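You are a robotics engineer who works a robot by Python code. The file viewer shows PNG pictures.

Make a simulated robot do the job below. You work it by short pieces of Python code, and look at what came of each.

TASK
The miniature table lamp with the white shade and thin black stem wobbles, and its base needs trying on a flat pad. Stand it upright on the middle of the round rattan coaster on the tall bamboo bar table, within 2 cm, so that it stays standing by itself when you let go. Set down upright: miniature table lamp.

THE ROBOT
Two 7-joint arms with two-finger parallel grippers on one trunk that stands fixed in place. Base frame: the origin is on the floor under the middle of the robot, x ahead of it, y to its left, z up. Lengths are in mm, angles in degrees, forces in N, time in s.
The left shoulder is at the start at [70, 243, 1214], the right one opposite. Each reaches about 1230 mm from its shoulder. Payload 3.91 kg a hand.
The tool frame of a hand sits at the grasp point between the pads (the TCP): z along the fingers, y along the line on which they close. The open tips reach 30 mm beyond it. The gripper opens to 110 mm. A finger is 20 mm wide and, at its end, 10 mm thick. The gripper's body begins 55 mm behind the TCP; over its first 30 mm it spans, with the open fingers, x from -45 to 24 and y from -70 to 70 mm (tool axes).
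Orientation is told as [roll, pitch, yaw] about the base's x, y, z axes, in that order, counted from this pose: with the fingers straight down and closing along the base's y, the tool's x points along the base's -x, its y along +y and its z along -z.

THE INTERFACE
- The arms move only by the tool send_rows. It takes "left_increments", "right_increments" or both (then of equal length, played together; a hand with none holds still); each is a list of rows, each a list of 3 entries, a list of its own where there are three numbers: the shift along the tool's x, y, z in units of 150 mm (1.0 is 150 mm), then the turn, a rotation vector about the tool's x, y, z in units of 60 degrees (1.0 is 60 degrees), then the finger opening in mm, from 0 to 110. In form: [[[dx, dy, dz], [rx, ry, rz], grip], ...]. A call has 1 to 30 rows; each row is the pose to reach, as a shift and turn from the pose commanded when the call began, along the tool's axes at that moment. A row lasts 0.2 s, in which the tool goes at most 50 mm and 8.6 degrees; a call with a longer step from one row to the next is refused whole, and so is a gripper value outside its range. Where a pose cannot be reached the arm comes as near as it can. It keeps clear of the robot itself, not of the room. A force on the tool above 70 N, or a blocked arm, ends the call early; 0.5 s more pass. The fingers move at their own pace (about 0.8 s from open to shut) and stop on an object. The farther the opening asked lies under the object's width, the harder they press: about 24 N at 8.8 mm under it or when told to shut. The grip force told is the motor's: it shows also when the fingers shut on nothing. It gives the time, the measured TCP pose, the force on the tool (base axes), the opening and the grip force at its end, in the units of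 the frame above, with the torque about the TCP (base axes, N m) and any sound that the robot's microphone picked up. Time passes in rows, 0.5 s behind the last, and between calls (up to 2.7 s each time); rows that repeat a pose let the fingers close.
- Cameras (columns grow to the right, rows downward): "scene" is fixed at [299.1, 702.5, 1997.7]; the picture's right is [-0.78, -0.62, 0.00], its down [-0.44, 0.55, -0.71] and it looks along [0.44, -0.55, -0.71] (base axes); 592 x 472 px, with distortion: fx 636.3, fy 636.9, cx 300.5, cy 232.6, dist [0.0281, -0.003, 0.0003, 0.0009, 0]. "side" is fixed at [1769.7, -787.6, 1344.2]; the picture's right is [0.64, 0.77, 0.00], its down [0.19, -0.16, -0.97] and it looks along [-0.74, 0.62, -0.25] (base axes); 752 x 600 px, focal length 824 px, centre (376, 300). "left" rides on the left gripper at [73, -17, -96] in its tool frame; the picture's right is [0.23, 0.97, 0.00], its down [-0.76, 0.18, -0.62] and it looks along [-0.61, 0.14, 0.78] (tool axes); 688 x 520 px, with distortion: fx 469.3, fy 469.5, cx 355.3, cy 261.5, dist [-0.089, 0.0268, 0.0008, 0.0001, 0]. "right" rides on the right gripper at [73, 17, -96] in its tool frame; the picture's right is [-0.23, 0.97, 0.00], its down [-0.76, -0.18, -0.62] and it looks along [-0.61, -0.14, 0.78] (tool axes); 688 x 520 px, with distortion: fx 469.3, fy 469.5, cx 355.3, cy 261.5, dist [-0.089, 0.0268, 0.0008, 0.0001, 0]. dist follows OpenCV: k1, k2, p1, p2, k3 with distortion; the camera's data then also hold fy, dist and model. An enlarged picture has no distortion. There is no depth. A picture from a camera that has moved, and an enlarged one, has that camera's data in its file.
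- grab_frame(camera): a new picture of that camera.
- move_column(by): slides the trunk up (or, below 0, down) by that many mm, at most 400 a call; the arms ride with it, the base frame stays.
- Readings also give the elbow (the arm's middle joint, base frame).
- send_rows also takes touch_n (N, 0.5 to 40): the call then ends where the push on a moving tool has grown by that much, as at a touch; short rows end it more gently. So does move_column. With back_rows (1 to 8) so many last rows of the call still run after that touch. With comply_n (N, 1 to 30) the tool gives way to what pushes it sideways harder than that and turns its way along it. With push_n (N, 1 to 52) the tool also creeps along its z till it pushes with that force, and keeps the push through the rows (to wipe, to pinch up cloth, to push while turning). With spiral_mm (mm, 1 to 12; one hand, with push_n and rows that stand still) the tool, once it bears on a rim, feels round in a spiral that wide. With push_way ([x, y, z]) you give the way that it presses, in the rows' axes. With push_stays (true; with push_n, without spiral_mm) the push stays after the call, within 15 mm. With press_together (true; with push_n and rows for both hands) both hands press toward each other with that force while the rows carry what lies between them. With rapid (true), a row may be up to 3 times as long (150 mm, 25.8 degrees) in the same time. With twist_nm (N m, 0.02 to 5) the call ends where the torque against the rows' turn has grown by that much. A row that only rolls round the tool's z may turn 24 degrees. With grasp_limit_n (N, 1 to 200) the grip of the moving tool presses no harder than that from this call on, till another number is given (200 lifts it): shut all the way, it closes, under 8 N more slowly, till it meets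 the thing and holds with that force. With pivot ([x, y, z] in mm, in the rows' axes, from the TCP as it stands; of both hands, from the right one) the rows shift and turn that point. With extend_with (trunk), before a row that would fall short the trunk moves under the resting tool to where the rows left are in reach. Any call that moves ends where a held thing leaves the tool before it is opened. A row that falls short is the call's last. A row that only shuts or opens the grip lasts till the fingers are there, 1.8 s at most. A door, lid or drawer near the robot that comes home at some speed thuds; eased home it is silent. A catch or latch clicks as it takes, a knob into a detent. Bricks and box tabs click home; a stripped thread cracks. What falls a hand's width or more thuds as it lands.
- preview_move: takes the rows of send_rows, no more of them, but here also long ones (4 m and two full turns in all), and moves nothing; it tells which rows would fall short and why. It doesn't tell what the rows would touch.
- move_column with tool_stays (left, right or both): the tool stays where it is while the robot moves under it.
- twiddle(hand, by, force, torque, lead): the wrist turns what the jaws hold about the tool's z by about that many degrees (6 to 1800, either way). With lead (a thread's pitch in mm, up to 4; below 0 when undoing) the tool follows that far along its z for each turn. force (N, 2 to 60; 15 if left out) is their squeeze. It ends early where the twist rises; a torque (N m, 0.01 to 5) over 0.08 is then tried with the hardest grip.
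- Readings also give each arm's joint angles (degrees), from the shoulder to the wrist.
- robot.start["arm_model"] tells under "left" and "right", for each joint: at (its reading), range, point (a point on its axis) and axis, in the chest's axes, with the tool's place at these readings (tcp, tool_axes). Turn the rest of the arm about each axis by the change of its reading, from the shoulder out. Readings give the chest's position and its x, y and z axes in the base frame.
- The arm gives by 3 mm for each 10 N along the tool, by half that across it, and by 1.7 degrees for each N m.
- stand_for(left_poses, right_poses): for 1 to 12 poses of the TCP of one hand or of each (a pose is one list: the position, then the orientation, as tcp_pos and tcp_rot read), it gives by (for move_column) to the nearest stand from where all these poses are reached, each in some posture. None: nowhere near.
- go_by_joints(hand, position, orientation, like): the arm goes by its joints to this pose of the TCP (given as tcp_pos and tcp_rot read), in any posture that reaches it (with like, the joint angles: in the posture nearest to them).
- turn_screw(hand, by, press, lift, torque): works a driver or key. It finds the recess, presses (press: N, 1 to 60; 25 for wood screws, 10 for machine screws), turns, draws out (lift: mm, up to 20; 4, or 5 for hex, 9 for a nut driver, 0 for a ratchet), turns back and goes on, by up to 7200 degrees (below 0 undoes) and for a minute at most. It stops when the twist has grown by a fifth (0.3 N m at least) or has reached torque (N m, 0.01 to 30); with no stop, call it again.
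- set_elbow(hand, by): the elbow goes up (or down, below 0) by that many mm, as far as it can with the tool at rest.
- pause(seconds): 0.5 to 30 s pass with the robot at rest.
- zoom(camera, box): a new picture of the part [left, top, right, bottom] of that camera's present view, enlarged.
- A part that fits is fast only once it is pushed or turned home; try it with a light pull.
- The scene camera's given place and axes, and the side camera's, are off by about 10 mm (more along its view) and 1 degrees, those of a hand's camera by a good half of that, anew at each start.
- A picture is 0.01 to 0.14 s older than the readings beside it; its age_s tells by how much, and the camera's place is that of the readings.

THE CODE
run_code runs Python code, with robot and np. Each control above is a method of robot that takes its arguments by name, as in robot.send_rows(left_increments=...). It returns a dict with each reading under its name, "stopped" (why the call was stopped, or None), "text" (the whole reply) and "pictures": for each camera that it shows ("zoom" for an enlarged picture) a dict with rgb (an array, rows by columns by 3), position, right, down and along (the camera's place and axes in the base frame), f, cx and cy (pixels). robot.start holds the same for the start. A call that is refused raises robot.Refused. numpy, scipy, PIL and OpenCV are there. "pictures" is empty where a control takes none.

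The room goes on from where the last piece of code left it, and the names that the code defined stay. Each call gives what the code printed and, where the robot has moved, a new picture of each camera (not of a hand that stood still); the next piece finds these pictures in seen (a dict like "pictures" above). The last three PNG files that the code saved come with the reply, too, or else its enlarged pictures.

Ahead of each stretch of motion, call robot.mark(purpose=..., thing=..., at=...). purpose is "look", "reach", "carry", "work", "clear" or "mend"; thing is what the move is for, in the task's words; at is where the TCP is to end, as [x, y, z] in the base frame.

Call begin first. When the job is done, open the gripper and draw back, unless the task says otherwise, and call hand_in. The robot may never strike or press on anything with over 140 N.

Request:
begin()

```text
The code runs in /workdir/runs/start0.
clock: 0.0
left_tcp_pos: [587.5, 255.7, 1248.1]
left_tcp_rot: [0.0, 0.1, -0.1]
left_wrist_force: [0.3, -0.5, 0.6]
left_wrist_torque: [-0.02, -0.02, -0.01]
left_gripper_width: 110.4
left_grip_force: 0.0
left_joint angles: [87.7, 55.4, -58.1, 123.9, 106.3, -115.2, 71.7]
left_elbow: [402.4, 669.3, 1221.7]
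right_tcp_pos: [575.4, -283.2, 1239.5]
right_tcp_rot: [0.0, 0.1, 0.0]
right_wrist_force: [1.0, -0.1, -0.4]
right_wrist_torque: [0.01, 0.0, 0.01]
right_gripper_width: 110.1
right_grip_force: 0.1
right_joint angles: [85.6, 59.1, -56.4, 125.7, 106.2, -115.2, 69.5]
right_elbow: [374.5, -690.5, 1213.9]
trunk travel left (down, up): [-659.0, 281.0]
chest position: [9.5, -0.1, 1213.0]
chest axes: [[1.0, 0.0, -0.0082], [0.0, 1.0, 0.0002], [0.0082, -0.0002, 1.0]]
at 0 s; pictures: scene, right, left, side
```

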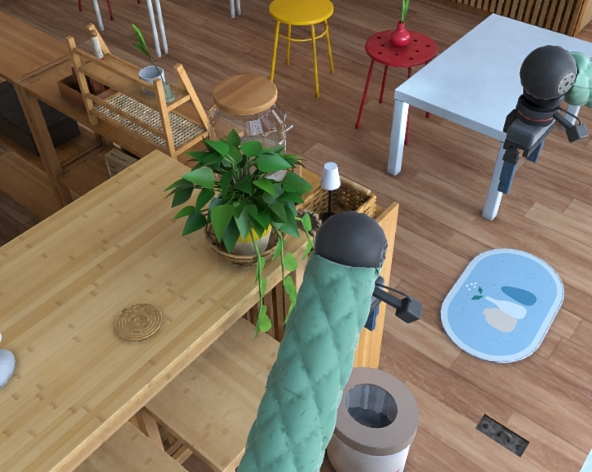

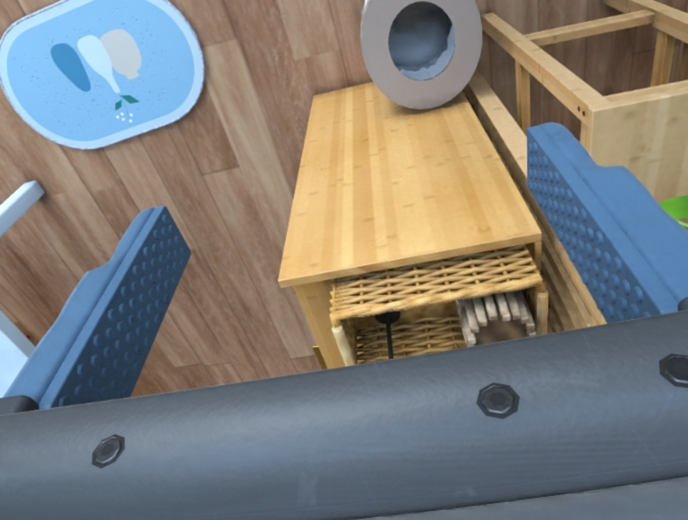

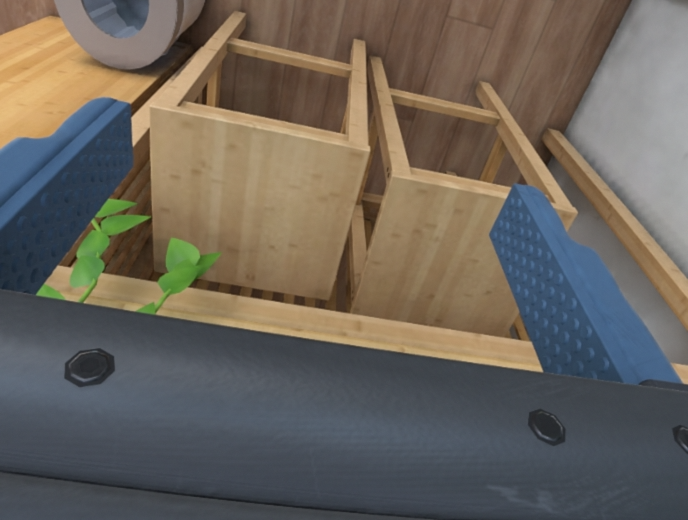

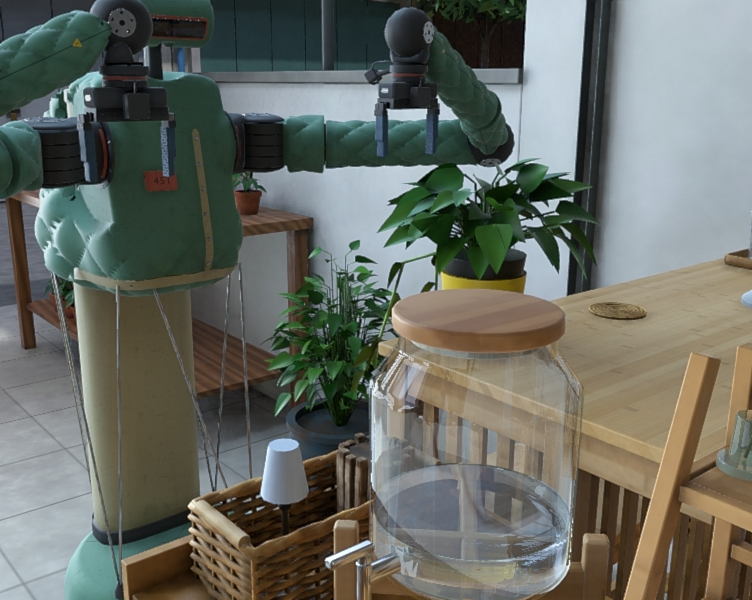

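```python
from PIL import Image
import cv2, json
def save(p,name):
    Image.fromarray(p['rgb']).save(name)
print(robot.start.keys())
z1=robot.zoom(camera='scene',box=[280,140,400,240])['pictures']['zoom']
z2=robot.zoom(camera='side',box=[180,410,420,600])['pictures']['zoom']
z3=robot.zoom(camera='right',box=[310,230,560,400])['pictures']['zoom']
for n,z in (('z1',z1),('z2',z2),('z3',z3)):
    save(z,n+'.png'); print({k:(v if k!='rgb' else v.shape) for k,v in z.items()})
print({k:{kk:(vv if kk!='rgb' else vv.shape) for kk,vv in v.items()} for k,v in robot.start['pictures'].items()})
print(robot.start['arm_model'])
```

```text
dict_keys(['stopped', 'text', 'clock', 'left_tcp_pos', 'left_tcp_rot', 'left_wrist_force', 'left_wrist_torque', 'left_gripper_width', 'left_grip_force', 'left_joint angles', 'left_elbow', 'right_tcp_pos', 'right_tcp_rot', 'right_wrist_force', 'right_wrist_torque', 'right_gripper_width', 'right_grip_force', 'right_joint angles', 'right_elbow', 'trunk travel left (down, up)', 'chest position', 'chest axes', 'pictures', 'arm_model'])
{'position': array([ 299.1,  702.5, 1997.7]), 'right': array([-0.7811, -0.6244,  0.    ]), 'down': array([-0.4402,  0.5508, -0.7091]), 'along': array([ 0.4428, -0.5539, -0.7051]), 'f': 3034.7, 'cx': 107.8, 'cy': 440.8, 'age_s': 0.095, 'rgb': (476, 592, 3)}
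{'position': array([1769.7, -787.6, 1344.2]), 'right': array([0.6391, 0.7692, 0.    ]), 'down': array([ 0.1921, -0.1596, -0.9683]), 'along': array([-0.7448,  0.6188, -0.2497]), 'f': 2582.6, 'cx': 614.1, 'cy': -340.0, 'age_s': 0.092, 'rgb': (600, 752, 3)}
{'position': array([ 501.7, -266.8, 1335. ]), 'right': array([2.268e-01, 9.740e-01, 7.000e-04]), 'down': array([ 0.7623, -0.1779,  0.6223]), 'along': array([ 0.6062, -0.1406, -0.7828]), 'f': 1265.5, 'cx': 122.9, 'cy': 110.3, 'age_s': 0.112, 'rgb': (516, 688, 3)}
{'scene': {'position': array([ 299.1,  702.5, 1997.7]), 'right': array([-0.7811, -0.6244,  0.    ]), 'down': array([-0.4402,  0.5508, -0.7091]), 'along': array([ 0.4428, -0.5539, -0.7051]), 'f': 636.3, 'cx': 300.5, 'cy': 232.6, 'fy': 636.9, 'dist': array([ 0.0281, -0.003 ,  0.0003,  0.0009,  0.    ]), 'model': 'radial', 'age_s': 0.095, 'rgb': (472, 592, 3)}, 'right': {'position': array([ 501.7, -266.8, 1335. ]), 'right': array([2.268e-01, 9.740e-01, 7.000e-04]), 'down': array([ 0.7623, -0.1779,  0.6223]), 'along': array([ 0.6062, -0.1406, -0.7828]), 'f': 469.3, 'cx': 355.3, 'cy': 261.5, 'fy': 469.5, 'dist': array([-0.089 ,  0.0268,  0.0008,  0.0001,  0.    ]), 'model': 'radial', 'age_s': 0.112, 'rgb': (520, 688, 3)}, 'left': {'position': array([ 515.5,  240.5, 1344.6]), 'right': array([-0.2289,  0.9735,  0.0014]), 'down': array([0.7632, 0.1786, 0.621 ]), 'along': array([ 0.6043,  0.1432, -0.7838]), 'f': 469.3, 'cx': 355.3, 'cy': 261.5, 'fy': 469.5, 'dist': array([-0.089 ,  0.0268,  0.0008,  0.0001,  0.    ]), 'model': 'radial', 'age_s': 0.085, 'rgb': (520, 688, 3)}, 'side': {'position': array([1769.7, -787.6, 1344.2]), 'right': array([0.6391, 0.7692, 0.    ]), 'down': array([ 0.1921, -0.1596, -0.9683]), 'along': array([-0.7448,  0.6188, -0.2497]), 'f': 824.2, 'cx':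 376.0, 'cy': 300.0, 'age_s': 0.092, 'rgb': (600, 752, 3)}}
{'left': {'at': [87.71, 55.42, -58.12, 123.87, 106.27, -115.18, 71.68], 'range': [[-66.0, 170.0], [-23.0, 147.0], [-147.0, 147.0], [2.0, 144.0], [-164.0, 164.0], [-115.0, 115.0], [-172.0, 172.0]], 'point': [[60.0, 156.1, 1.2], [60.0, 242.7, 1.2], [152.0, 376.3, -1.8], [393.3, 670.1, 10.1], [470.0, 548.3, 88.7], [564.4, 256.8, 234.7], [565.2, 256.8, 179.7]], 'axis': [[0.0, -1.0, 0.0002], [0.0318, 0.0002, 0.9995], [-0.5672, -0.8234, 0.0182], [0.4077, -0.2999, -0.8625], [-0.2781, 0.8589, -0.4301], [-0.9491, -0.3145, -0.0144], [-0.0153, 0.0004, 0.9999]], 'slides': [False, False, False, False, False, False, False], 'tcp': [567.3, 256.7, 44.8], 'tool_axes': [[-0.9999, -0.0003, -0.0153], [-0.0003, 1.0, -0.0004], [0.0153, -0.0004, -0.9999]]}, 'right': {'at': [85.63, 59.12, -56.35, 125.75, 106.21, -115.16, 69.52], 'range': [[-66.0, 170.0], [-23.0, 147.0], [-147.0, 147.0], [2.0, 144.0], [-164.0, 164.0], [-115.0, 115.0], [-172.0, 172.0]], 'point': [[60.0, -155.6, 1.3], [60.0, -242.3, 1.3], [143.1, -381.5, -4.3], [364.8, -690.5, 1.2], [446.0, -571.6, 79.7], [551.2, -283.7, 225.5], [552.1, -283.7, 170.5]], 'axis': [[0.0, -1.0, 0.0002], [-0.068, -0.0002, -0.9977], [0.5121, -0.8583, -0.0347], [-0.4178, -0.2842, 0.8629], [0.31, 0.8482, 0.4294], [0.9367, -0.3498, 0.0148], [0.0156, -0.0008, -0.9999]], 'slides': [False, False, False, False, False, False, False], 'tcp': [554.2, -283.8, 35.5], 'tool_axes': [[-0.9999, -0.0002, -0.0156], [-0.0001, 1.0, -0.0008], [0.0156, -0.0008, -0.9999]]}}
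at 0 s; pictures: z1.png, z2.png, z3.png
```

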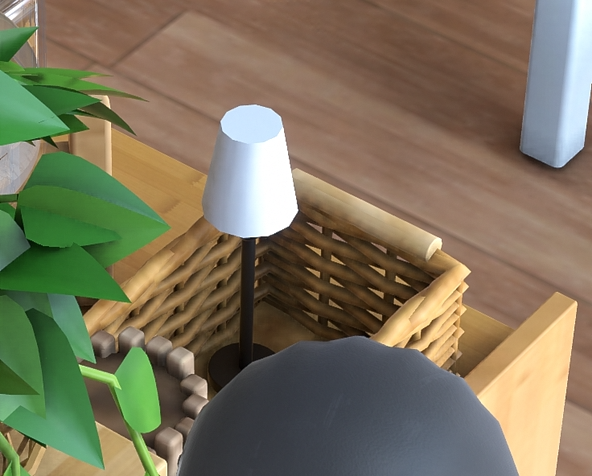

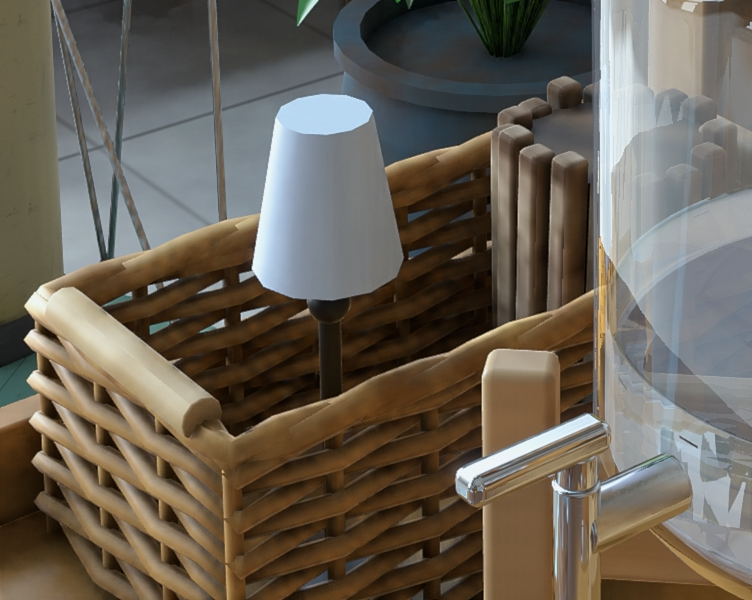

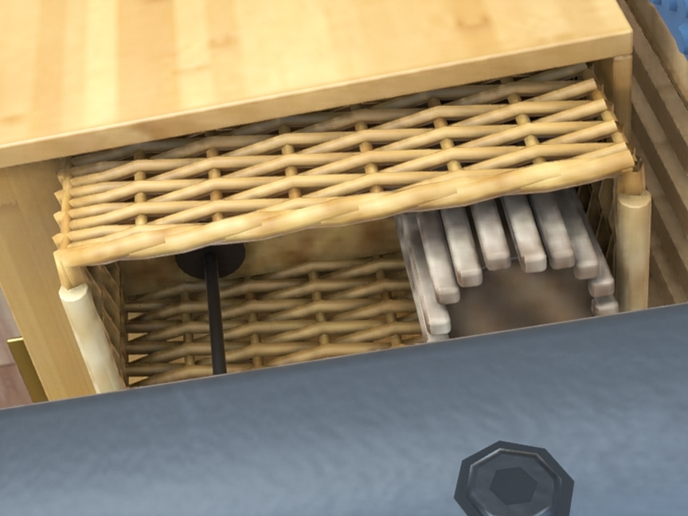

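```python
def ray(p,u,v):
    if 'dist' in p:
        K=np.array([[p['f'],0,p['cx']],[0,p['fy'],p['cy']],[0,0,1]])
        x,y=cv2.undistortPoints(np.array([[[u,v]]],float),K,np.array(p['dist']))[0,0]
    else:
        x=(u-p['cx'])/p['f'];y=(v-p['cy'])/p['f']
    d=x*np.array(p['right'])+y*np.array(p['down'])+np.array(p['along'])
    return np.array(p['position'],float),d/np.linalg.norm(d)
def tri(*rs):
    A=np.zeros((3,3));b=np.zeros(3)
    for o,d in rs:
        M=np.eye(3)-np.outer(d,d);A+=M;b+=M@o
    X=np.linalg.solve(A,b)
    return X.round(1),[round(float(np.linalg.norm(np.cross(X-o,d))),1) for o,d in rs]
def onz(r,z):
    o,d=r;return (o+d*(z-o[2])/d[2]).round(1)
def proj(p,X):
    v=np.array(X,float)-p['position'];x=v@p['right'];y=v@p['down'];z=v@p['along']
    if 'dist' in p:
        K=np.array([[p['f'],0,p['cx']],[0,p['fy'],p['cy']],[0,0,1]])
        return cv2.projectPoints(np.array([[x,y,z]]),np.zeros(3),np.zeros(3),K,np.array(p['dist']))[0][0,0].round(1)
    return np.array([p['cx']+p['f']*x/z,p['cy']+p['f']*y/z]).round(1)
P=robot.start['pictures']
print('shade top',tri(ray(z1,251,124),ray(z2,324.5,114)))
print('shade bottom',tri(ray(z1,250.5,206),ray(z2,327.5,266)))
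print('base',tri(ray(z1,245,368),ray(z3,210,256)))
z4=robot.zoom(camera='scene',box=[100,290,180,354])['pictures']['zoom']
z5=robot.zoom(camera='side',box=[560,265,680,360])['pictures']['zoom']
z6=robot.zoom(camera='scene',box=[140,50,420,350])['pictures']['zoom']
for n,z in (('z4',z4),('z5',z5),('z6',z6)): save(z,n+'.png')
```

```text
shade top (array([1045. , -334.9,  963.4]), [12.7, 12.7])
shade bottom (array([1045. , -336.4,  904.6]), [13.4, 13.4])
base (array([1029.6, -335.9,  801.3]), [3.5, 3.5])
at 0 s; pictures: z4.png, z5.png, z6.png
```

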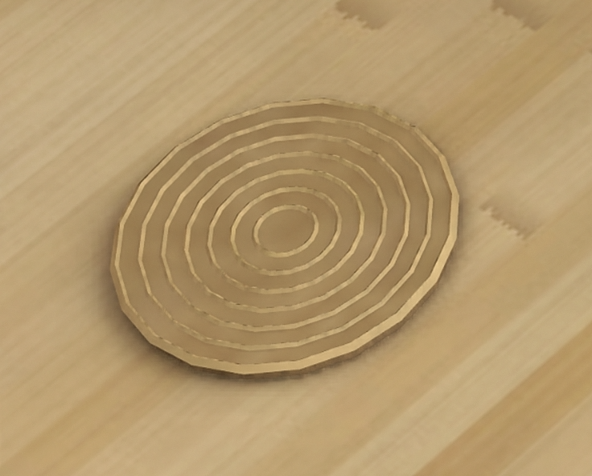

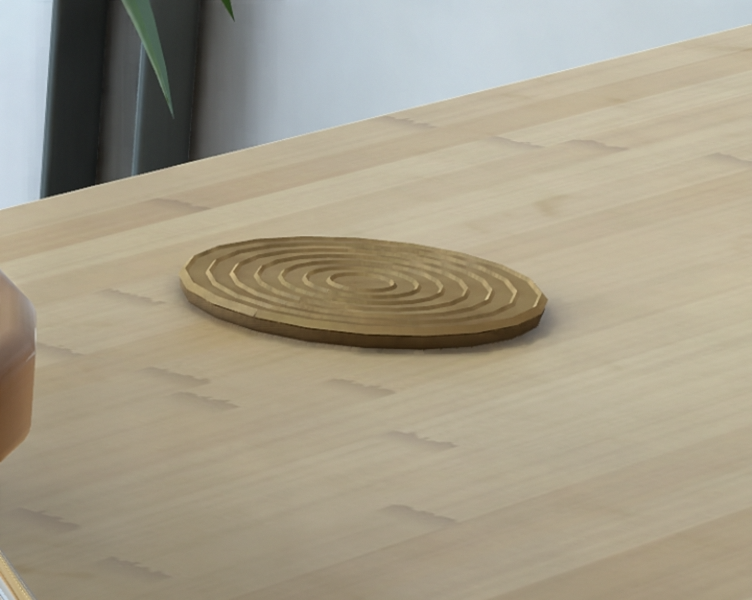

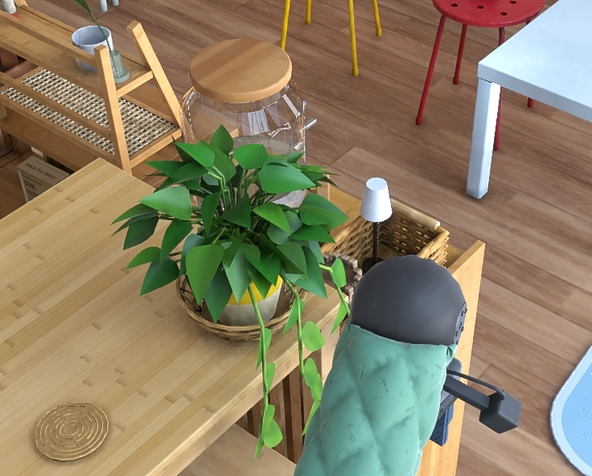

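```python
print('coaster',tri(ray(z4,286,231),ray(z5,363,281)))
print('jar lid',tri(ray(z6,240,67),ray(P['side'],478,313)))
for h in ('left','right'):
    t=np.array(robot.start[h+'_tcp_pos'])
    for s in (-1,1):
        X=t+np.array([0,s*60,-30]);print(h,s,proj(P['scene'],X),proj(P['side'],X))
z7=robot.zoom(camera='side',box=[360,130,610,330])['pictures']['zoom']
z8=robot.zoom(camera='side',box=[50,70,210,200])['pictures']['zoom']
z9=robot.zoom(camera='side',box=[340,60,480,170])['pictures']['zoom']
for n,z in (('z7',z7),('z8',z8),('z9',z9)): save(z,n+'.png')
```

```text
coaster (array([1032.4,  311.2,  998.3]), [12.0, 12.0])
jar lid (array([1256. , -255.3, 1142.2]), [13.1, 13.1])
left -1 [361.1 330.2] [376.4 158. ]
left 1 [312.1 384.9] [424.1 154.7]
right -1 [522.7 162.1] [ 86.1 183.1]
right 1 [494.7 193.7] [162.8 177.5]
at 0 s; pictures: z7.png, z8.png, z9.png
```

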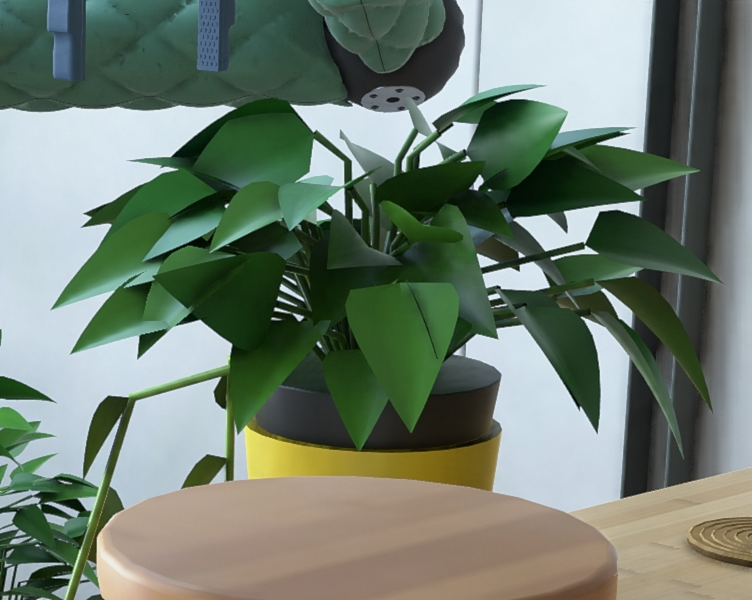

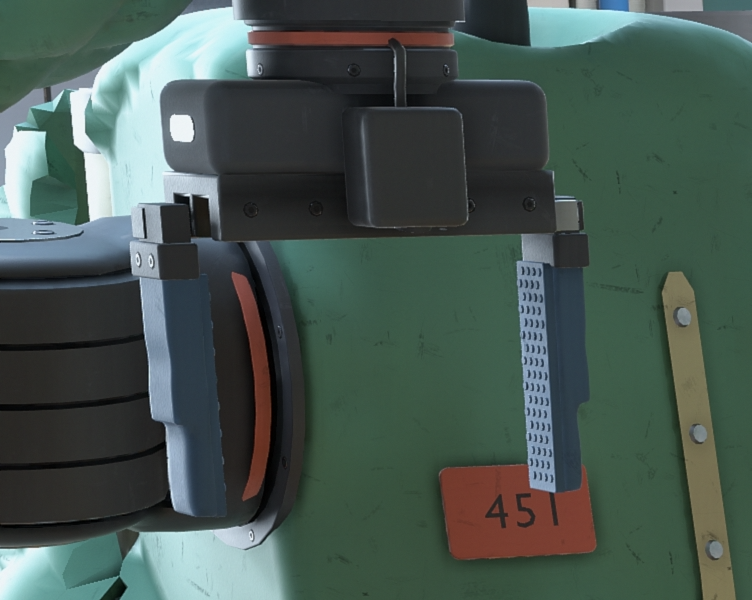

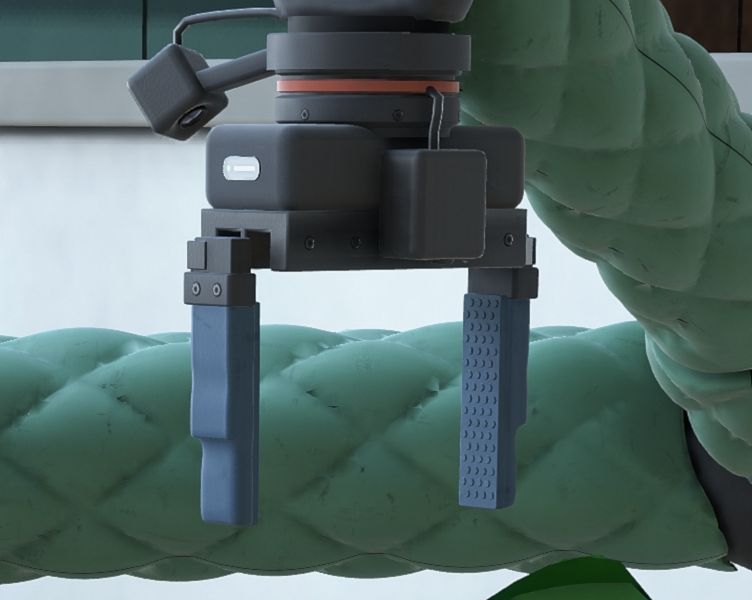

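```python
z10=robot.zoom(camera='scene',box=[470,110,592,208])['pictures']['zoom']
z11=robot.zoom(camera='scene',box=[330,190,450,380])['pictures']['zoom']
z12=robot.zoom(camera='side',box=[100,380,420,600])['pictures']['zoom']
for n,z in (('z10',z10),('z11',z11),('z12',z12)): save(z,n+'.png')
for h in ('left','right'):
    t=np.array(robot.start[h+'_tcp_pos'])
    for s in (-1,1):
        X=t+np.array([0,s*60,-30]);print(h,s,proj(z10,X),proj(z11,X))
```

```text
left -1 [-526.4 1070.6] [223.6 351.6]
left 1 [-765.2 1336.1] [100.6 488.4]
right -1 [257.  253.2] [627.3 -69.6]
right 1 [122.  406.4] [557.8   9.3]
at 0 s; pictures: z10.png, z11.png, z12.png
```

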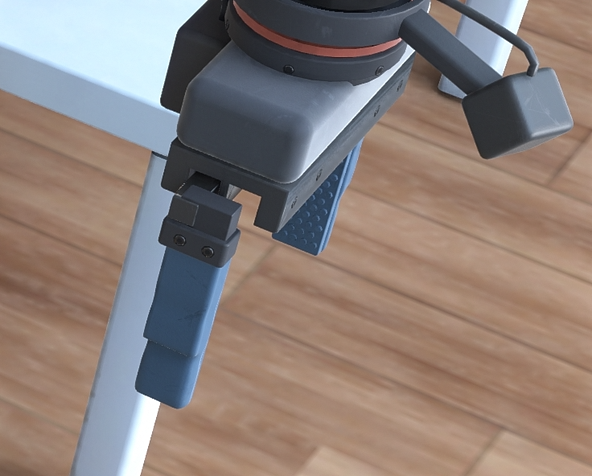

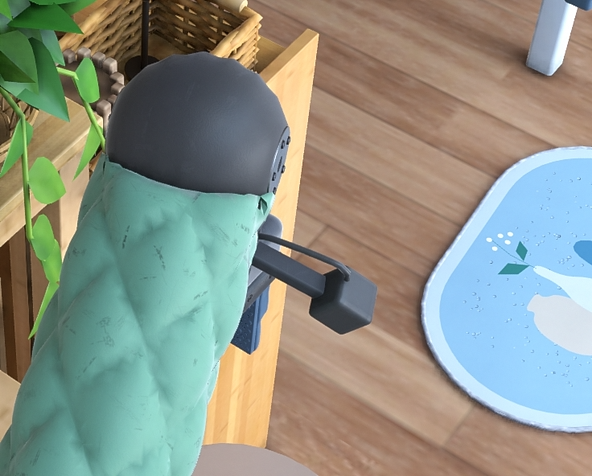

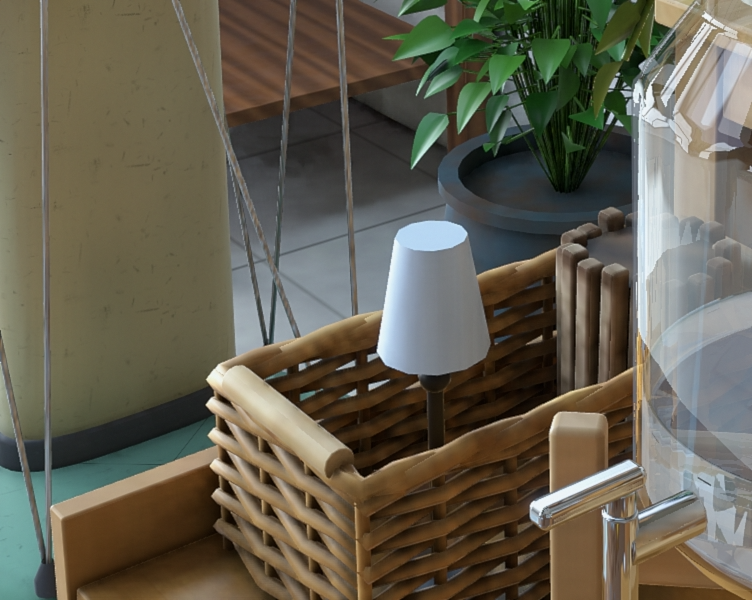

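```python
from scipy.spatial.transform import Rotation as Rot
from scipy.optimize import least_squares
zr1=robot.zoom(camera='right',box=[260,220,400,340])['pictures']['zoom']
zr2=robot.zoom(camera='right',box=[100,180,240,290])['pictures']['zoom']
zr3=robot.zoom(camera='right',box=[480,100,620,260])['pictures']['zoom']
for n,z in (('zr1',zr1),('zr2',zr2),('zr3',zr3)): save(z,n+'.png')
t=np.array(robot.start['right_tcp_pos'])
for sx in (-10,10):
    print(sx,proj(zr2,t+[sx,-55,-30]),proj(zr3,t+[sx,55,-30]))
```

```text
-10 [403.2 137.6] [298.7 117. ]
10 [525.6 361.8] [296.1 305.8]
at 0 s; pictures: zr1.png, zr2.png, zr3.png
```

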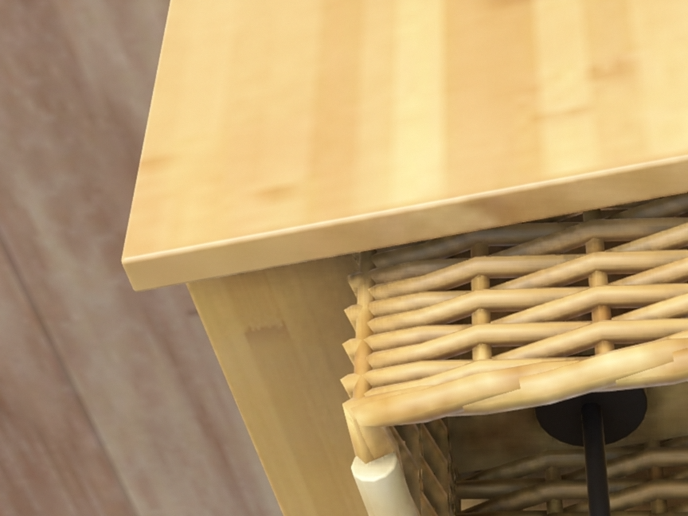

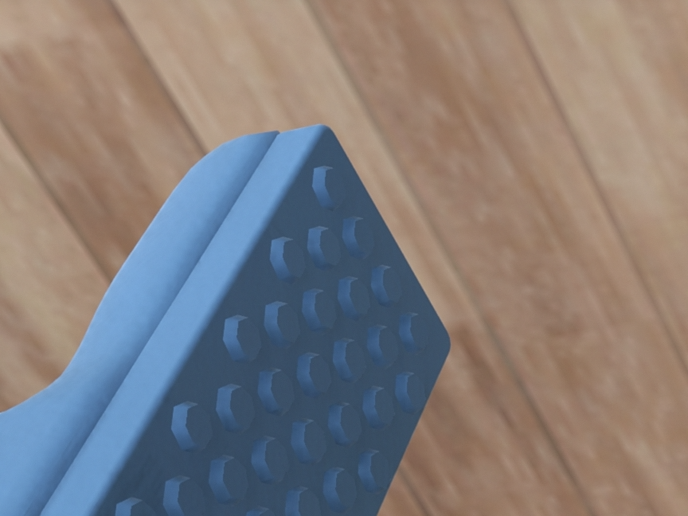

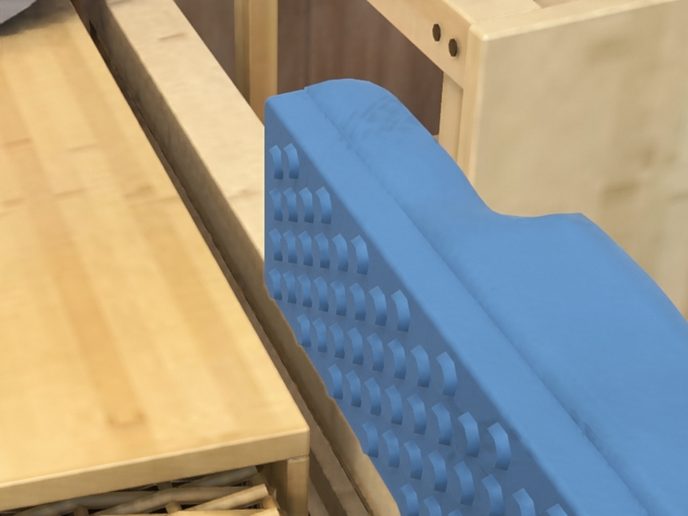

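```python
CAL={c:np.zeros(6) for c in ('scene','side','right','left')}
def camR(p): return np.array([p['right'],p['down'],p['along']]).T
def corr(p,c,cal=None):
    e=(cal or CAL)[c];R=camR(p);q=dict(p)
    q['position']=p['position']+R@e[:3]
    R2=R@Rot.from_rotvec(np.radians(e[3:])).as_matrix()
    q['right'],q['down'],q['along']=R2.T
    return q
def projf(p,X):
    v=np.array(X,float)-p['position'];x=v@p['right'];y=v@p['down'];z=v@p['along']
    return np.array([x/z,y/z])
def norm_uv(p,u,v):
    if 'dist' in p:
        K=np.array([[p['f'],0,p['cx']],[0,p['fy'],p['cy']],[0,0,1]])
        return cv2.undistortPoints(np.array([[[u,v]]],float),K,np.array(p['dist']))[0,0]
    return np.array([(u-p['cx'])/p['f'],(v-p['cy'])/p['f']])
tl=np.array(robot.start['left_tcp_pos']);tr=np.array(robot.start['right_tcp_pos'])
known=[('side',z9,229,521,tl+[0,-60,-30],1.2),('side',z9,487,504,tl+[0,60,-30],1.2),
('side',z8,196,514,tr+[0,-60,-30],1.2),('side',z8,556,489,tr+[0,60,-30],1.2),
('scene',z10,160,404,tr+[0,64,-30],1.2),('scene',z10,317,256,tr+[-10,-55.7,-30],1.2),('scene',z11,250,354,tl+[-10,-55.7,-30],1.5),
('right',zr2,326,122,tr+[-10,-55.8,-30],.7),('right',zr2,452,345,tr+[10,-55.8,-30],.7),('right',zr3,265,97,tr+[-10,55.8,-30],.7),('right',zr3,265,290,tr+[10,55.8,-30],.7)]
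ties={'shade':[('scene',z1,251,124),('side',z2,324.5,114)],
'coaster':[('scene',z4,286,231),('side',z5,363,281)],
'panel_a':[('scene',z1,577,301),('side',z12,50,507),('right',zr1,122,260)],
'panel_b':[('scene',z1,557,292),('side',z12,62,518),('right',zr1,134,291)],
'base':[('scene',z1,245,368),('right',zr1,591,408)],
'lid':[('scene',z6,240,67),('side',P['side'],478,312)]}
def bundle(verbose=True):
    cams=['scene','side','right','left'];names=list(ties)
    x0=np.concatenate([CAL[c] for c in cams]+[tri(*[ray(corr(p,c),u,v) for c,p,u,v in ties[n]])[0] for n in names])
    def res(x):
        cal={c:x[6*i:6*i+6] for i,c in enumerate(cams)};r=[]
        for c in cams:
            s=np.array([7,7,12,.6,.6,.6]) if c in('scene','side') else np.array([3.5,3.5,6,.35,.35,.35])
            r+=list(cal[c]/s)
        for c,p,u,v,X,s in known:
            q=corr(p,c,cal);d=(X-q['position'])@q['along']
            r+=list((projf(q,X)-norm_uv(p,u,v))*d/s)
        for i,n in enumerate(names):
            X=x[24+3*i:27+3*i]
            for c,p,u,v in ties[n]:
                q=corr(p,c,cal);d=(X-q['position'])@q['along']
                r+=list((projf(q,X)-norm_uv(p,u,v))*d/(3 if n=='lid' else 1.2))
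        return np.array(r)
    s=least_squares(res,x0)
    cov=np.linalg.inv(s.jac.T@s.jac);sd=np.sqrt(np.diag(cov))
    for i,c in enumerate(cams):
        CAL[c]=s.x[6*i:6*i+6]
        if verbose:print(c,CAL[c].round(2))
    out={}
    for i,n in enumerate(names):
        out[n]=s.x[24+3*i:27+3*i]
        if verbose:print(n,out[n].round(1),sd[24+3*i:27+3*i].round(1))
    if verbose:print('res',s.fun[24:].round(1))
    return out
PT=bundle()
def R_(c,p,u,v): return ray(corr(p,c),u,v)
print('shade bottom',tri(R_('scene',z1,250.5,206),R_('side',z2,327.5,266)))
print('basket near-right corner',tri(R_('scene',z1,468,270),R_('side',z2,28,300),R_('right',zr1,345,403)))
q=corr(z2,'side');d=(PT['shade']-q['position'])@q['along'];print('top dia',(372-277)*d/q['f'],'bottom dia',(403-252)*(d+15)/q['f'],'stem',22*(d+25)/q['f'])
q=corr(z5,'side');d=(PT['coaster']-q['position'])@q['along'];print('coaster dia',(548-180)*d/q['f']*0.96)
q=corr(zr1,'right');d=(PT['base']-q['position'])@q['along'];print('base dia',(648-535)*d/q['f'])
```

```text
scene [ 0.16  8.01  0.55  0.14 -0.67 -0.21]
side [-0.68 -0.33  5.76 -0.09 -0.4  -0.05]
right [ 3.61  1.94  1.07  0.28  0.21 -0.02]
left [-0. -0. -0. -0.  0.  0.]
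shade [1052.9 -332.8  961.2] [2.6 2.5 2.2]
coaster [1026.6  319.7  997.1] [2.3 3.  2.3]
panel_a [ 918.  -474.3  809.3] [2.4 1.8 2.2]
panel_b [ 931.6 -474.   809.6] [2.5 1.8 2.2]
base [1051.5 -333.   781.5] [3.2 2.4 3.6]
lid [1257.1 -247.  1141.1] [5.  5.3 3.6]
res [ 0.1  0.2 -0.2 -0.1  0.7  0.1 -0.7 -0.2 -0.7 -1.   0.3  0.7  0.5  0.9
 -0.1 -0.2  0.1  0.3  0.1  0.2  0.1  0.1  0.1 -0.   0.1  0.   0.1  0.
  0.1 -0.  -0.   0.3  0.  -0.  -0.2  0.2 -0.  -0.2 -0.1  0.   0.2 -0.2
 -0.1 -0.3  0.1 -0.3  0.  -0.   0.  -0. ]
shade bottom (array([1052.4, -333.8,  902.8]), [0.3, 0.3])
basket near-right corner (array([ 947.7, -399.7,  867.8]), [1.0, 0.4, 1.1])
top dia 33.33303408478211 bottom dia 53.85900364761379 stem 7.932192625961931
coaster dia 90.07272211228954
base dia 43.59633295667898
at 0 s; pictures: none, as the robot has not moved
```

```python
def Rtool(rpy): return Rot.from_euler('xyz',rpy,degrees=True).as_matrix()@np.diag([-1,1,-1])
print(Rtool([0,-45,0]).round(2))
z13=robot.zoom(camera='scene',box=[150,110,350,345])['pictures']['zoom'];save(z13,'z13.png')
print('tray centre',onz(R_('scene',z6,238,292),1000))
for n,(u,v) in {'corner':(341,300),'edge':(150,470),'far':(100,158)}.items(): print(n,onz(R_('scene',z6,u,v),992))
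c=onz(R_('scene',z6,238,292),1000)
for u,v in [(545,85),(52,308),(720,282),(280,98),(130,160),(70,590)]:
    o,d=R_('side',z7,u,v);a=np.array([-0.7692,0.6391,0]);print((u,v),(o+d*((c-o)@a)/(d@a)).round())
for u,v in [(112,222),(140,293),(348,218),(215,322),(326,298),(345,270),(222,125)]:
    print((u,v),onz(R_('scene',z6,u,v),1070),onz(R_('scene',z6,u,v),1150))
print(robot.stand_for(right_poses=[[1044,-333,915,0,-45,0],[1020,315,1136,0,-45,30],[1020,315,1200,0,-45,30]])['text'])
print(robot.stand_for(right_poses=[[1020,315,1136,0,-45,30],[1020,315,1200,0,-45,30]])['text'])
```

```text
[[-0.71  0.    0.71]
 [ 0.    1.    0.  ]
 [-0.71  0.   -0.71]]
tray centre [1029.3   17.  1000. ]
corner [913.1 -67.  992. ]
edge [911.6 298.1 992. ]
far [1419.2  -74.1  992. ]
(545, 85) [1067.   63. 1252.]
(52, 308) [ 932. -100. 1155.]
(720, 282) [1119.  125. 1167.]
(280, 98) [ 995.  -25. 1247.]
(130, 160) [ 953.  -74. 1220.]
(70, 590) [ 937.  -94. 1026.]
(112, 222) [1208.1   74.5 1070. ] [1128.9  129.3 1150. ]
(140, 293) [1074.8  146.6 1070. ] [1007.2  195.2 1150. ]
(348, 218) [ 958.  -138.2 1070. ] [ 900.5  -64.8 1150. ]
(215, 322) [ 963.5  123.  1070. ] [ 905.6  173.7 1150. ]
(326, 298) [ 882.1    2.6 1070. ] [ 831.2   63.7 1150. ]
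(345, 270) [ 895.7  -53.4 1070. ] [ 843.6   12.6 1150. ]
(222, 125) [1247.4 -188.4 1070. ] [1164.8 -110.7 1150. ]
by: 0.0
by: 0.0
at 0 s; pictures: scene, side, z13.png
```

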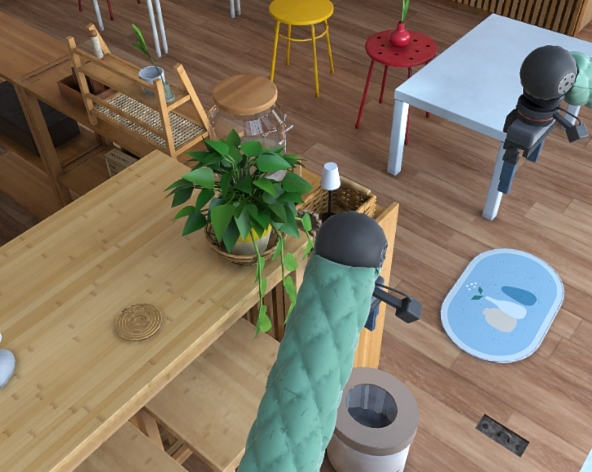

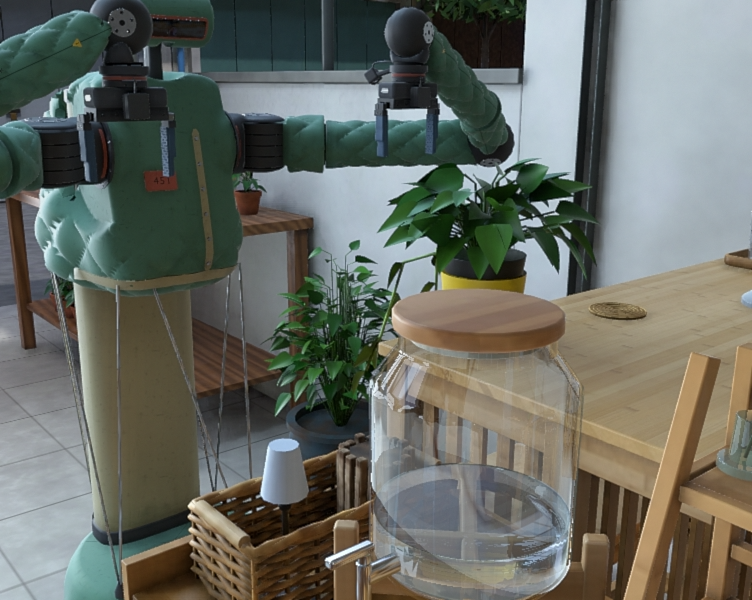

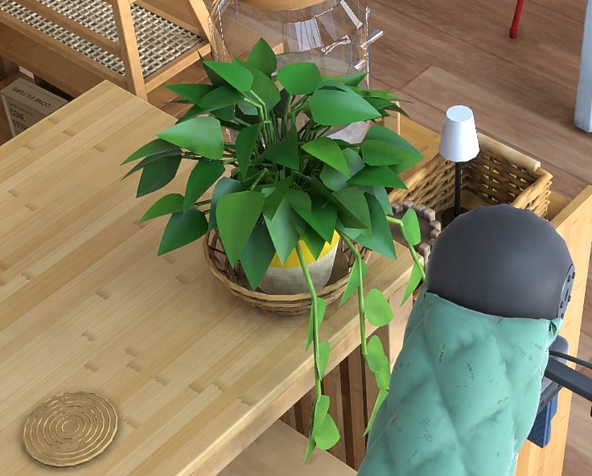

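```python
from scipy.interpolate import CubicSpline, PchipInterpolator
last=robot.start
def pose(h='right'): return np.array(last[h+'_tcp_pos'],float),np.array(last[h+'_tcp_rot'],float)
def rows_abs(poses,p0=None,r0=None):
    if p0 is None: p0,r0=pose()
    R0=Rtool(r0);rows=[]
    for q in poses:
        d=R0.T@(np.array(q[:3])-p0)/150
        rv=Rot.from_matrix(R0.T@Rtool(q[3:6])).as_rotvec(degrees=True)/60
        rows.append([d.tolist(),rv.tolist(),float(np.clip(q[6],0,110))])
    return rows
def path(wps,step=40,astep=6.5,n=None,ramp=3):
    W=np.array(wps,float)
    seg=np.maximum(np.linalg.norm(np.diff(W[:,:3],axis=0),axis=1)/step,np.linalg.norm(np.diff(W[:,3:6],axis=0),axis=1)/astep)
    s=np.r_[0,np.cumsum(seg)];f=PchipInterpolator(s,W)
    ss=np.linspace(0,s[-1],600);Q=f(ss)
    ds=np.maximum(np.linalg.norm(np.diff(Q[:,:3],axis=0),axis=1)/step,np.linalg.norm(np.diff(Q[:,3:6],axis=0),axis=1)/astep)
    L=np.r_[0,np.cumsum(ds)]
    if n is None: n=int(np.ceil(L[-1]+ramp))
    v=np.array([min(1,(i+.5)/ramp,(n-i-.5)/ramp) for i in range(n)])
    t=np.cumsum(v)/v.sum()*L[-1]
    return f(np.interp(t,L,ss))
def show(r):
    for k in ('stopped','clock','right_tcp_pos','right_tcp_rot','right_wrist_force','right_wrist_torque','right_gripper_width','right_grip_force','right_joint angles','right_elbow','left_tcp_pos','chest position'):
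        print(k,r.get(k))
lamp=np.array([1052.4,-333.2,907.])
rg=[0,-45,-3];zt=Rtool(rg)[:,2]
G=lamp-12*zt;pre=G-75*zt
p0,r0=pose()
Q=path([[*p0,*r0,110],[*(G-200*zt),0,-40,-3,88],[*pre,*rg,84]])
print(Q.round(1))
pv=robot.preview_move(right_increments=rows_abs(Q));print(pv['text'])
```

```text
[[ 5.8150e+02 -2.8420e+02  1.2375e+03  0.0000e+00 -9.0000e-01 -1.0000e-01
   1.0950e+02]
 [ 5.9960e+02 -2.8730e+02  1.2313e+03  0.0000e+00 -3.7000e+00 -3.0000e-01
   1.0810e+02]
 [ 6.2950e+02 -2.9210e+02  1.2200e+03  0.0000e+00 -8.2000e+00 -7.0000e-01
   1.0580e+02]
 [ 6.6480e+02 -2.9770e+02  1.2050e+03  0.0000e+00 -1.3400e+01 -1.2000e+00
   1.0320e+02]
 [ 6.9950e+02 -3.0290e+02  1.1884e+03  0.0000e+00 -1.8200e+01 -1.6000e+00
   1.0060e+02]
 [ 7.3360e+02 -3.0760e+02  1.1703e+03  0.0000e+00 -2.2700e+01 -2.0000e+00
   9.8300e+01]
 [ 7.6690e+02 -3.1200e+02  1.1510e+03  0.0000e+00 -2.6900e+01 -2.3000e+00
   9.6000e+01]
 [ 7.9970e+02 -3.1590e+02  1.1305e+03  0.0000e+00 -3.0600e+01 -2.6000e+00
   9.3900e+01]
 [ 8.3180e+02 -3.1940e+02  1.1090e+03  0.0000e+00 -3.4000e+01 -2.8000e+00
   9.1900e+01]
 [ 8.6330e+02 -3.2230e+02  1.0866e+03  0.0000e+00 -3.6900e+01 -2.9000e+00
   9.0100e+01]
 [ 8.9430e+02 -3.2480e+02  1.0634e+03  0.0000e+00 -3.9400e+01 -3.0000e+00
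   8.8400e+01]
 [ 9.2420e+02 -3.2680e+02  1.0388e+03  0.0000e+00 -4.1500e+01 -3.0000e+00
   8.6900e+01]
 [ 9.5190e+02 -3.2840e+02  1.0117e+03  0.0000e+00 -4.3200e+01 -3.0000e+00
   8.5600e+01]
 [ 9.7390e+02 -3.2940e+02  9.8790e+02  0.0000e+00 -4.4300e+01 -3.0000e+00
   8.4700e+01]
 [ 9.8670e+02 -3.2990e+02  9.7340e+02  0.0000e+00 -4.4800e+01 -3.0000e+00
   8.4200e+01]
 [ 9.9100e+02 -3.3000e+02  9.6850e+02  0.0000e+00 -4.5000e+01 -3.0000e+00
   8.4000e+01]]
every row is in reach
at 0 s; pictures: scene, side
```

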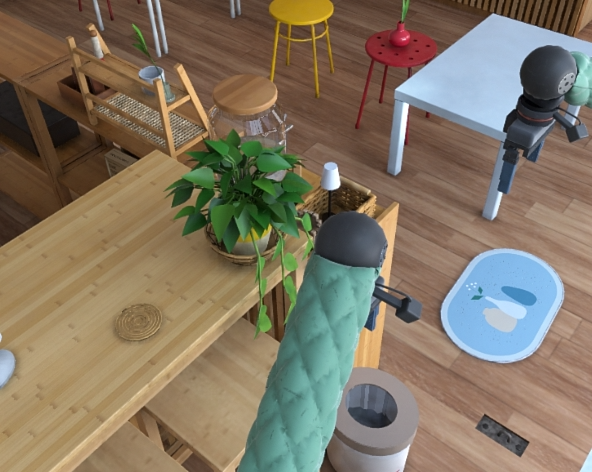

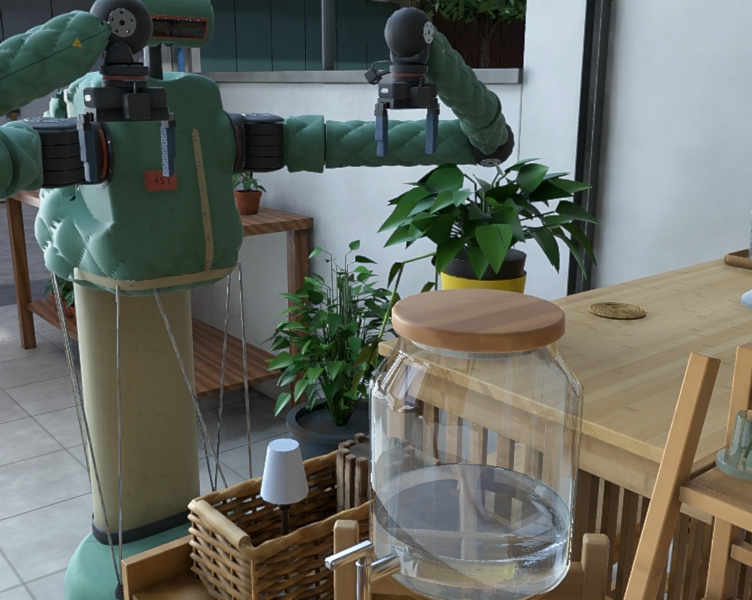

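```python
full=[[*Q[7]],[*pre,*rg,84],[*G,*rg,84],[G[0],G[1],1080,0,-45,-3,50],[970,-280,1330,0,-45,0,50],[920,0,1430,0,-45,12,50],[985,280,1380,0,-45,22,50],[1019,316,1220,0,-45,24,50],[1019,316,1130,0,-45,24,50],[940,281,1225,0,-45,24,84]]
pv=robot.preview_move(right_increments=rows_abs(full));print(pv['text'])
if 'every row is in reach' in pv['text']:
    robot.mark(purpose='reach',thing='miniature table lamp',at=G.round().tolist())
    last=robot.send_rows(right_increments=rows_abs(Q));show(last)
```

```text
every row is in reach
stopped None
clock 4.3
right_tcp_pos [990.1, -332.1, 970.5]
right_tcp_rot [-0.3, -44.9, -2.9]
right_wrist_force [-0.7, -0.3, -0.3]
right_wrist_torque [-0.01, 0.03, -0.02]
right_gripper_width 84.2
right_grip_force 0.1
right_joint angles [73.5, 48.4, -76.6, 90.5, 44.3, -60.0, 53.1]
right_elbow [442.1, -623.6, 1109.9]
left_tcp_pos [587.5, 256.0, 1247.6]
chest position [11.6, 1.2, 1212.0]
at 4 s; pictures: scene, right, side
```

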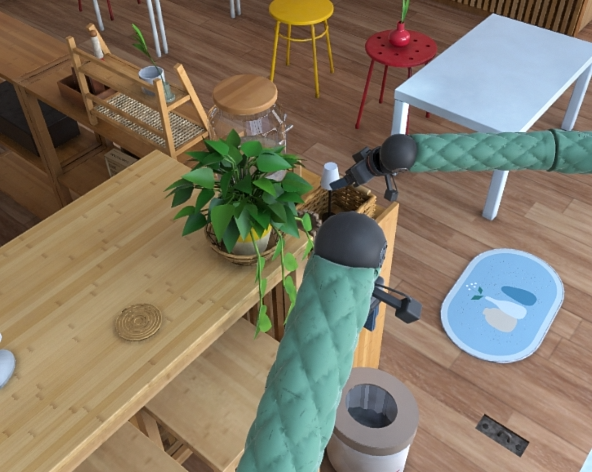

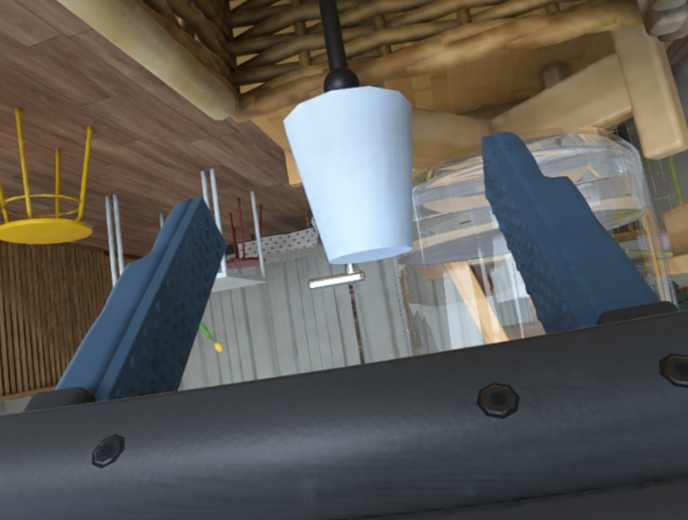

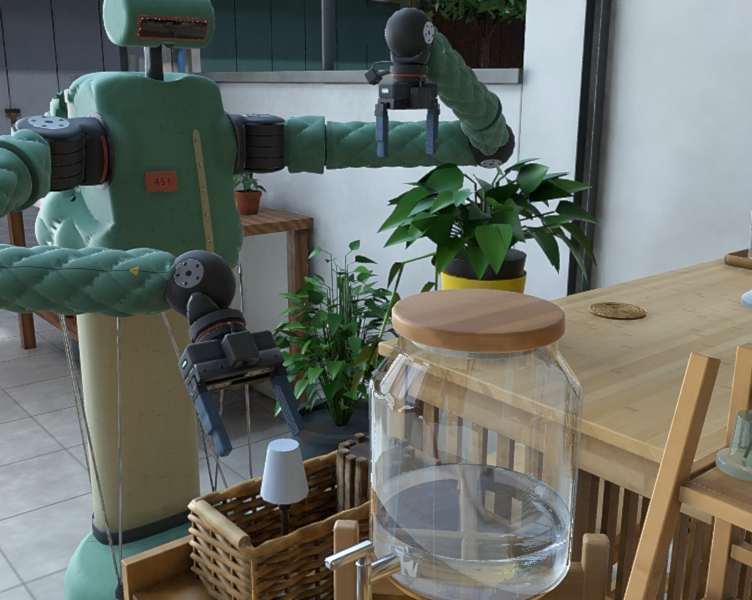

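```python
def overlay(p,c,circles,pts=(),name='ov.png'):
    im=p['rgb'].copy();q=corr(p,c)
    for C,r in circles:
        for a in np.linspace(0,2*np.pi,36,endpoint=False):
            u=proj(q,np.array(C)+r*np.array([np.cos(a),np.sin(a),0]));cv2.circle(im,(int(round(u[0])),int(round(u[1]))),1,(255,0,0),-1)
    for X in pts:
        u=proj(q,X);cv2.circle(im,(int(round(u[0])),int(round(u[1]))),2,(255,255,0),-1)
    Image.fromarray(im).save(name)
def tips():
    p,r=pose();R=Rtool(r);w=last['right_gripper_width']/2+.8
    return [p+R@np.array([sx*10,sy*w,30]) for sy in(-1,1) for sx in(-1,1)]
a1=robot.zoom(camera='right',box=[220,50,500,290])['pictures']['zoom']
a2=robot.zoom(camera='side',box=[180,390,340,530])['pictures']['zoom']
a3=robot.zoom(camera='scene',box=[300,145,400,225])['pictures']['zoom']
circ=[((1052.9,-332.8,961.2),16.7),((1052.4,-333.5,902.8),27)]
T1=tips()
for p,c,n in((a1,'right','a1.png'),(a2,'side','a2.png'),(a3,'scene','a3.png')):
    overlay(p,c,circ,T1,n);print([proj(corr(p,c),X) for X in T1])
```

```text
[array([ 54.8, 424.3]), array([  1. , 317.5]), array([600.6, 318.1]), array([591.7, 192.2])]
[array([256. , 251.2]), array([233.6, 282.5]), array([543.2, 172.4]), array([517.6, 203.3])]
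[array([308.7, 118.6]), array([332.3, 157.5]), array([181.1, 213.5]), array([205.6, 253.3])]
at 4 s; pictures: a1.png, a2.png, a3.png
```

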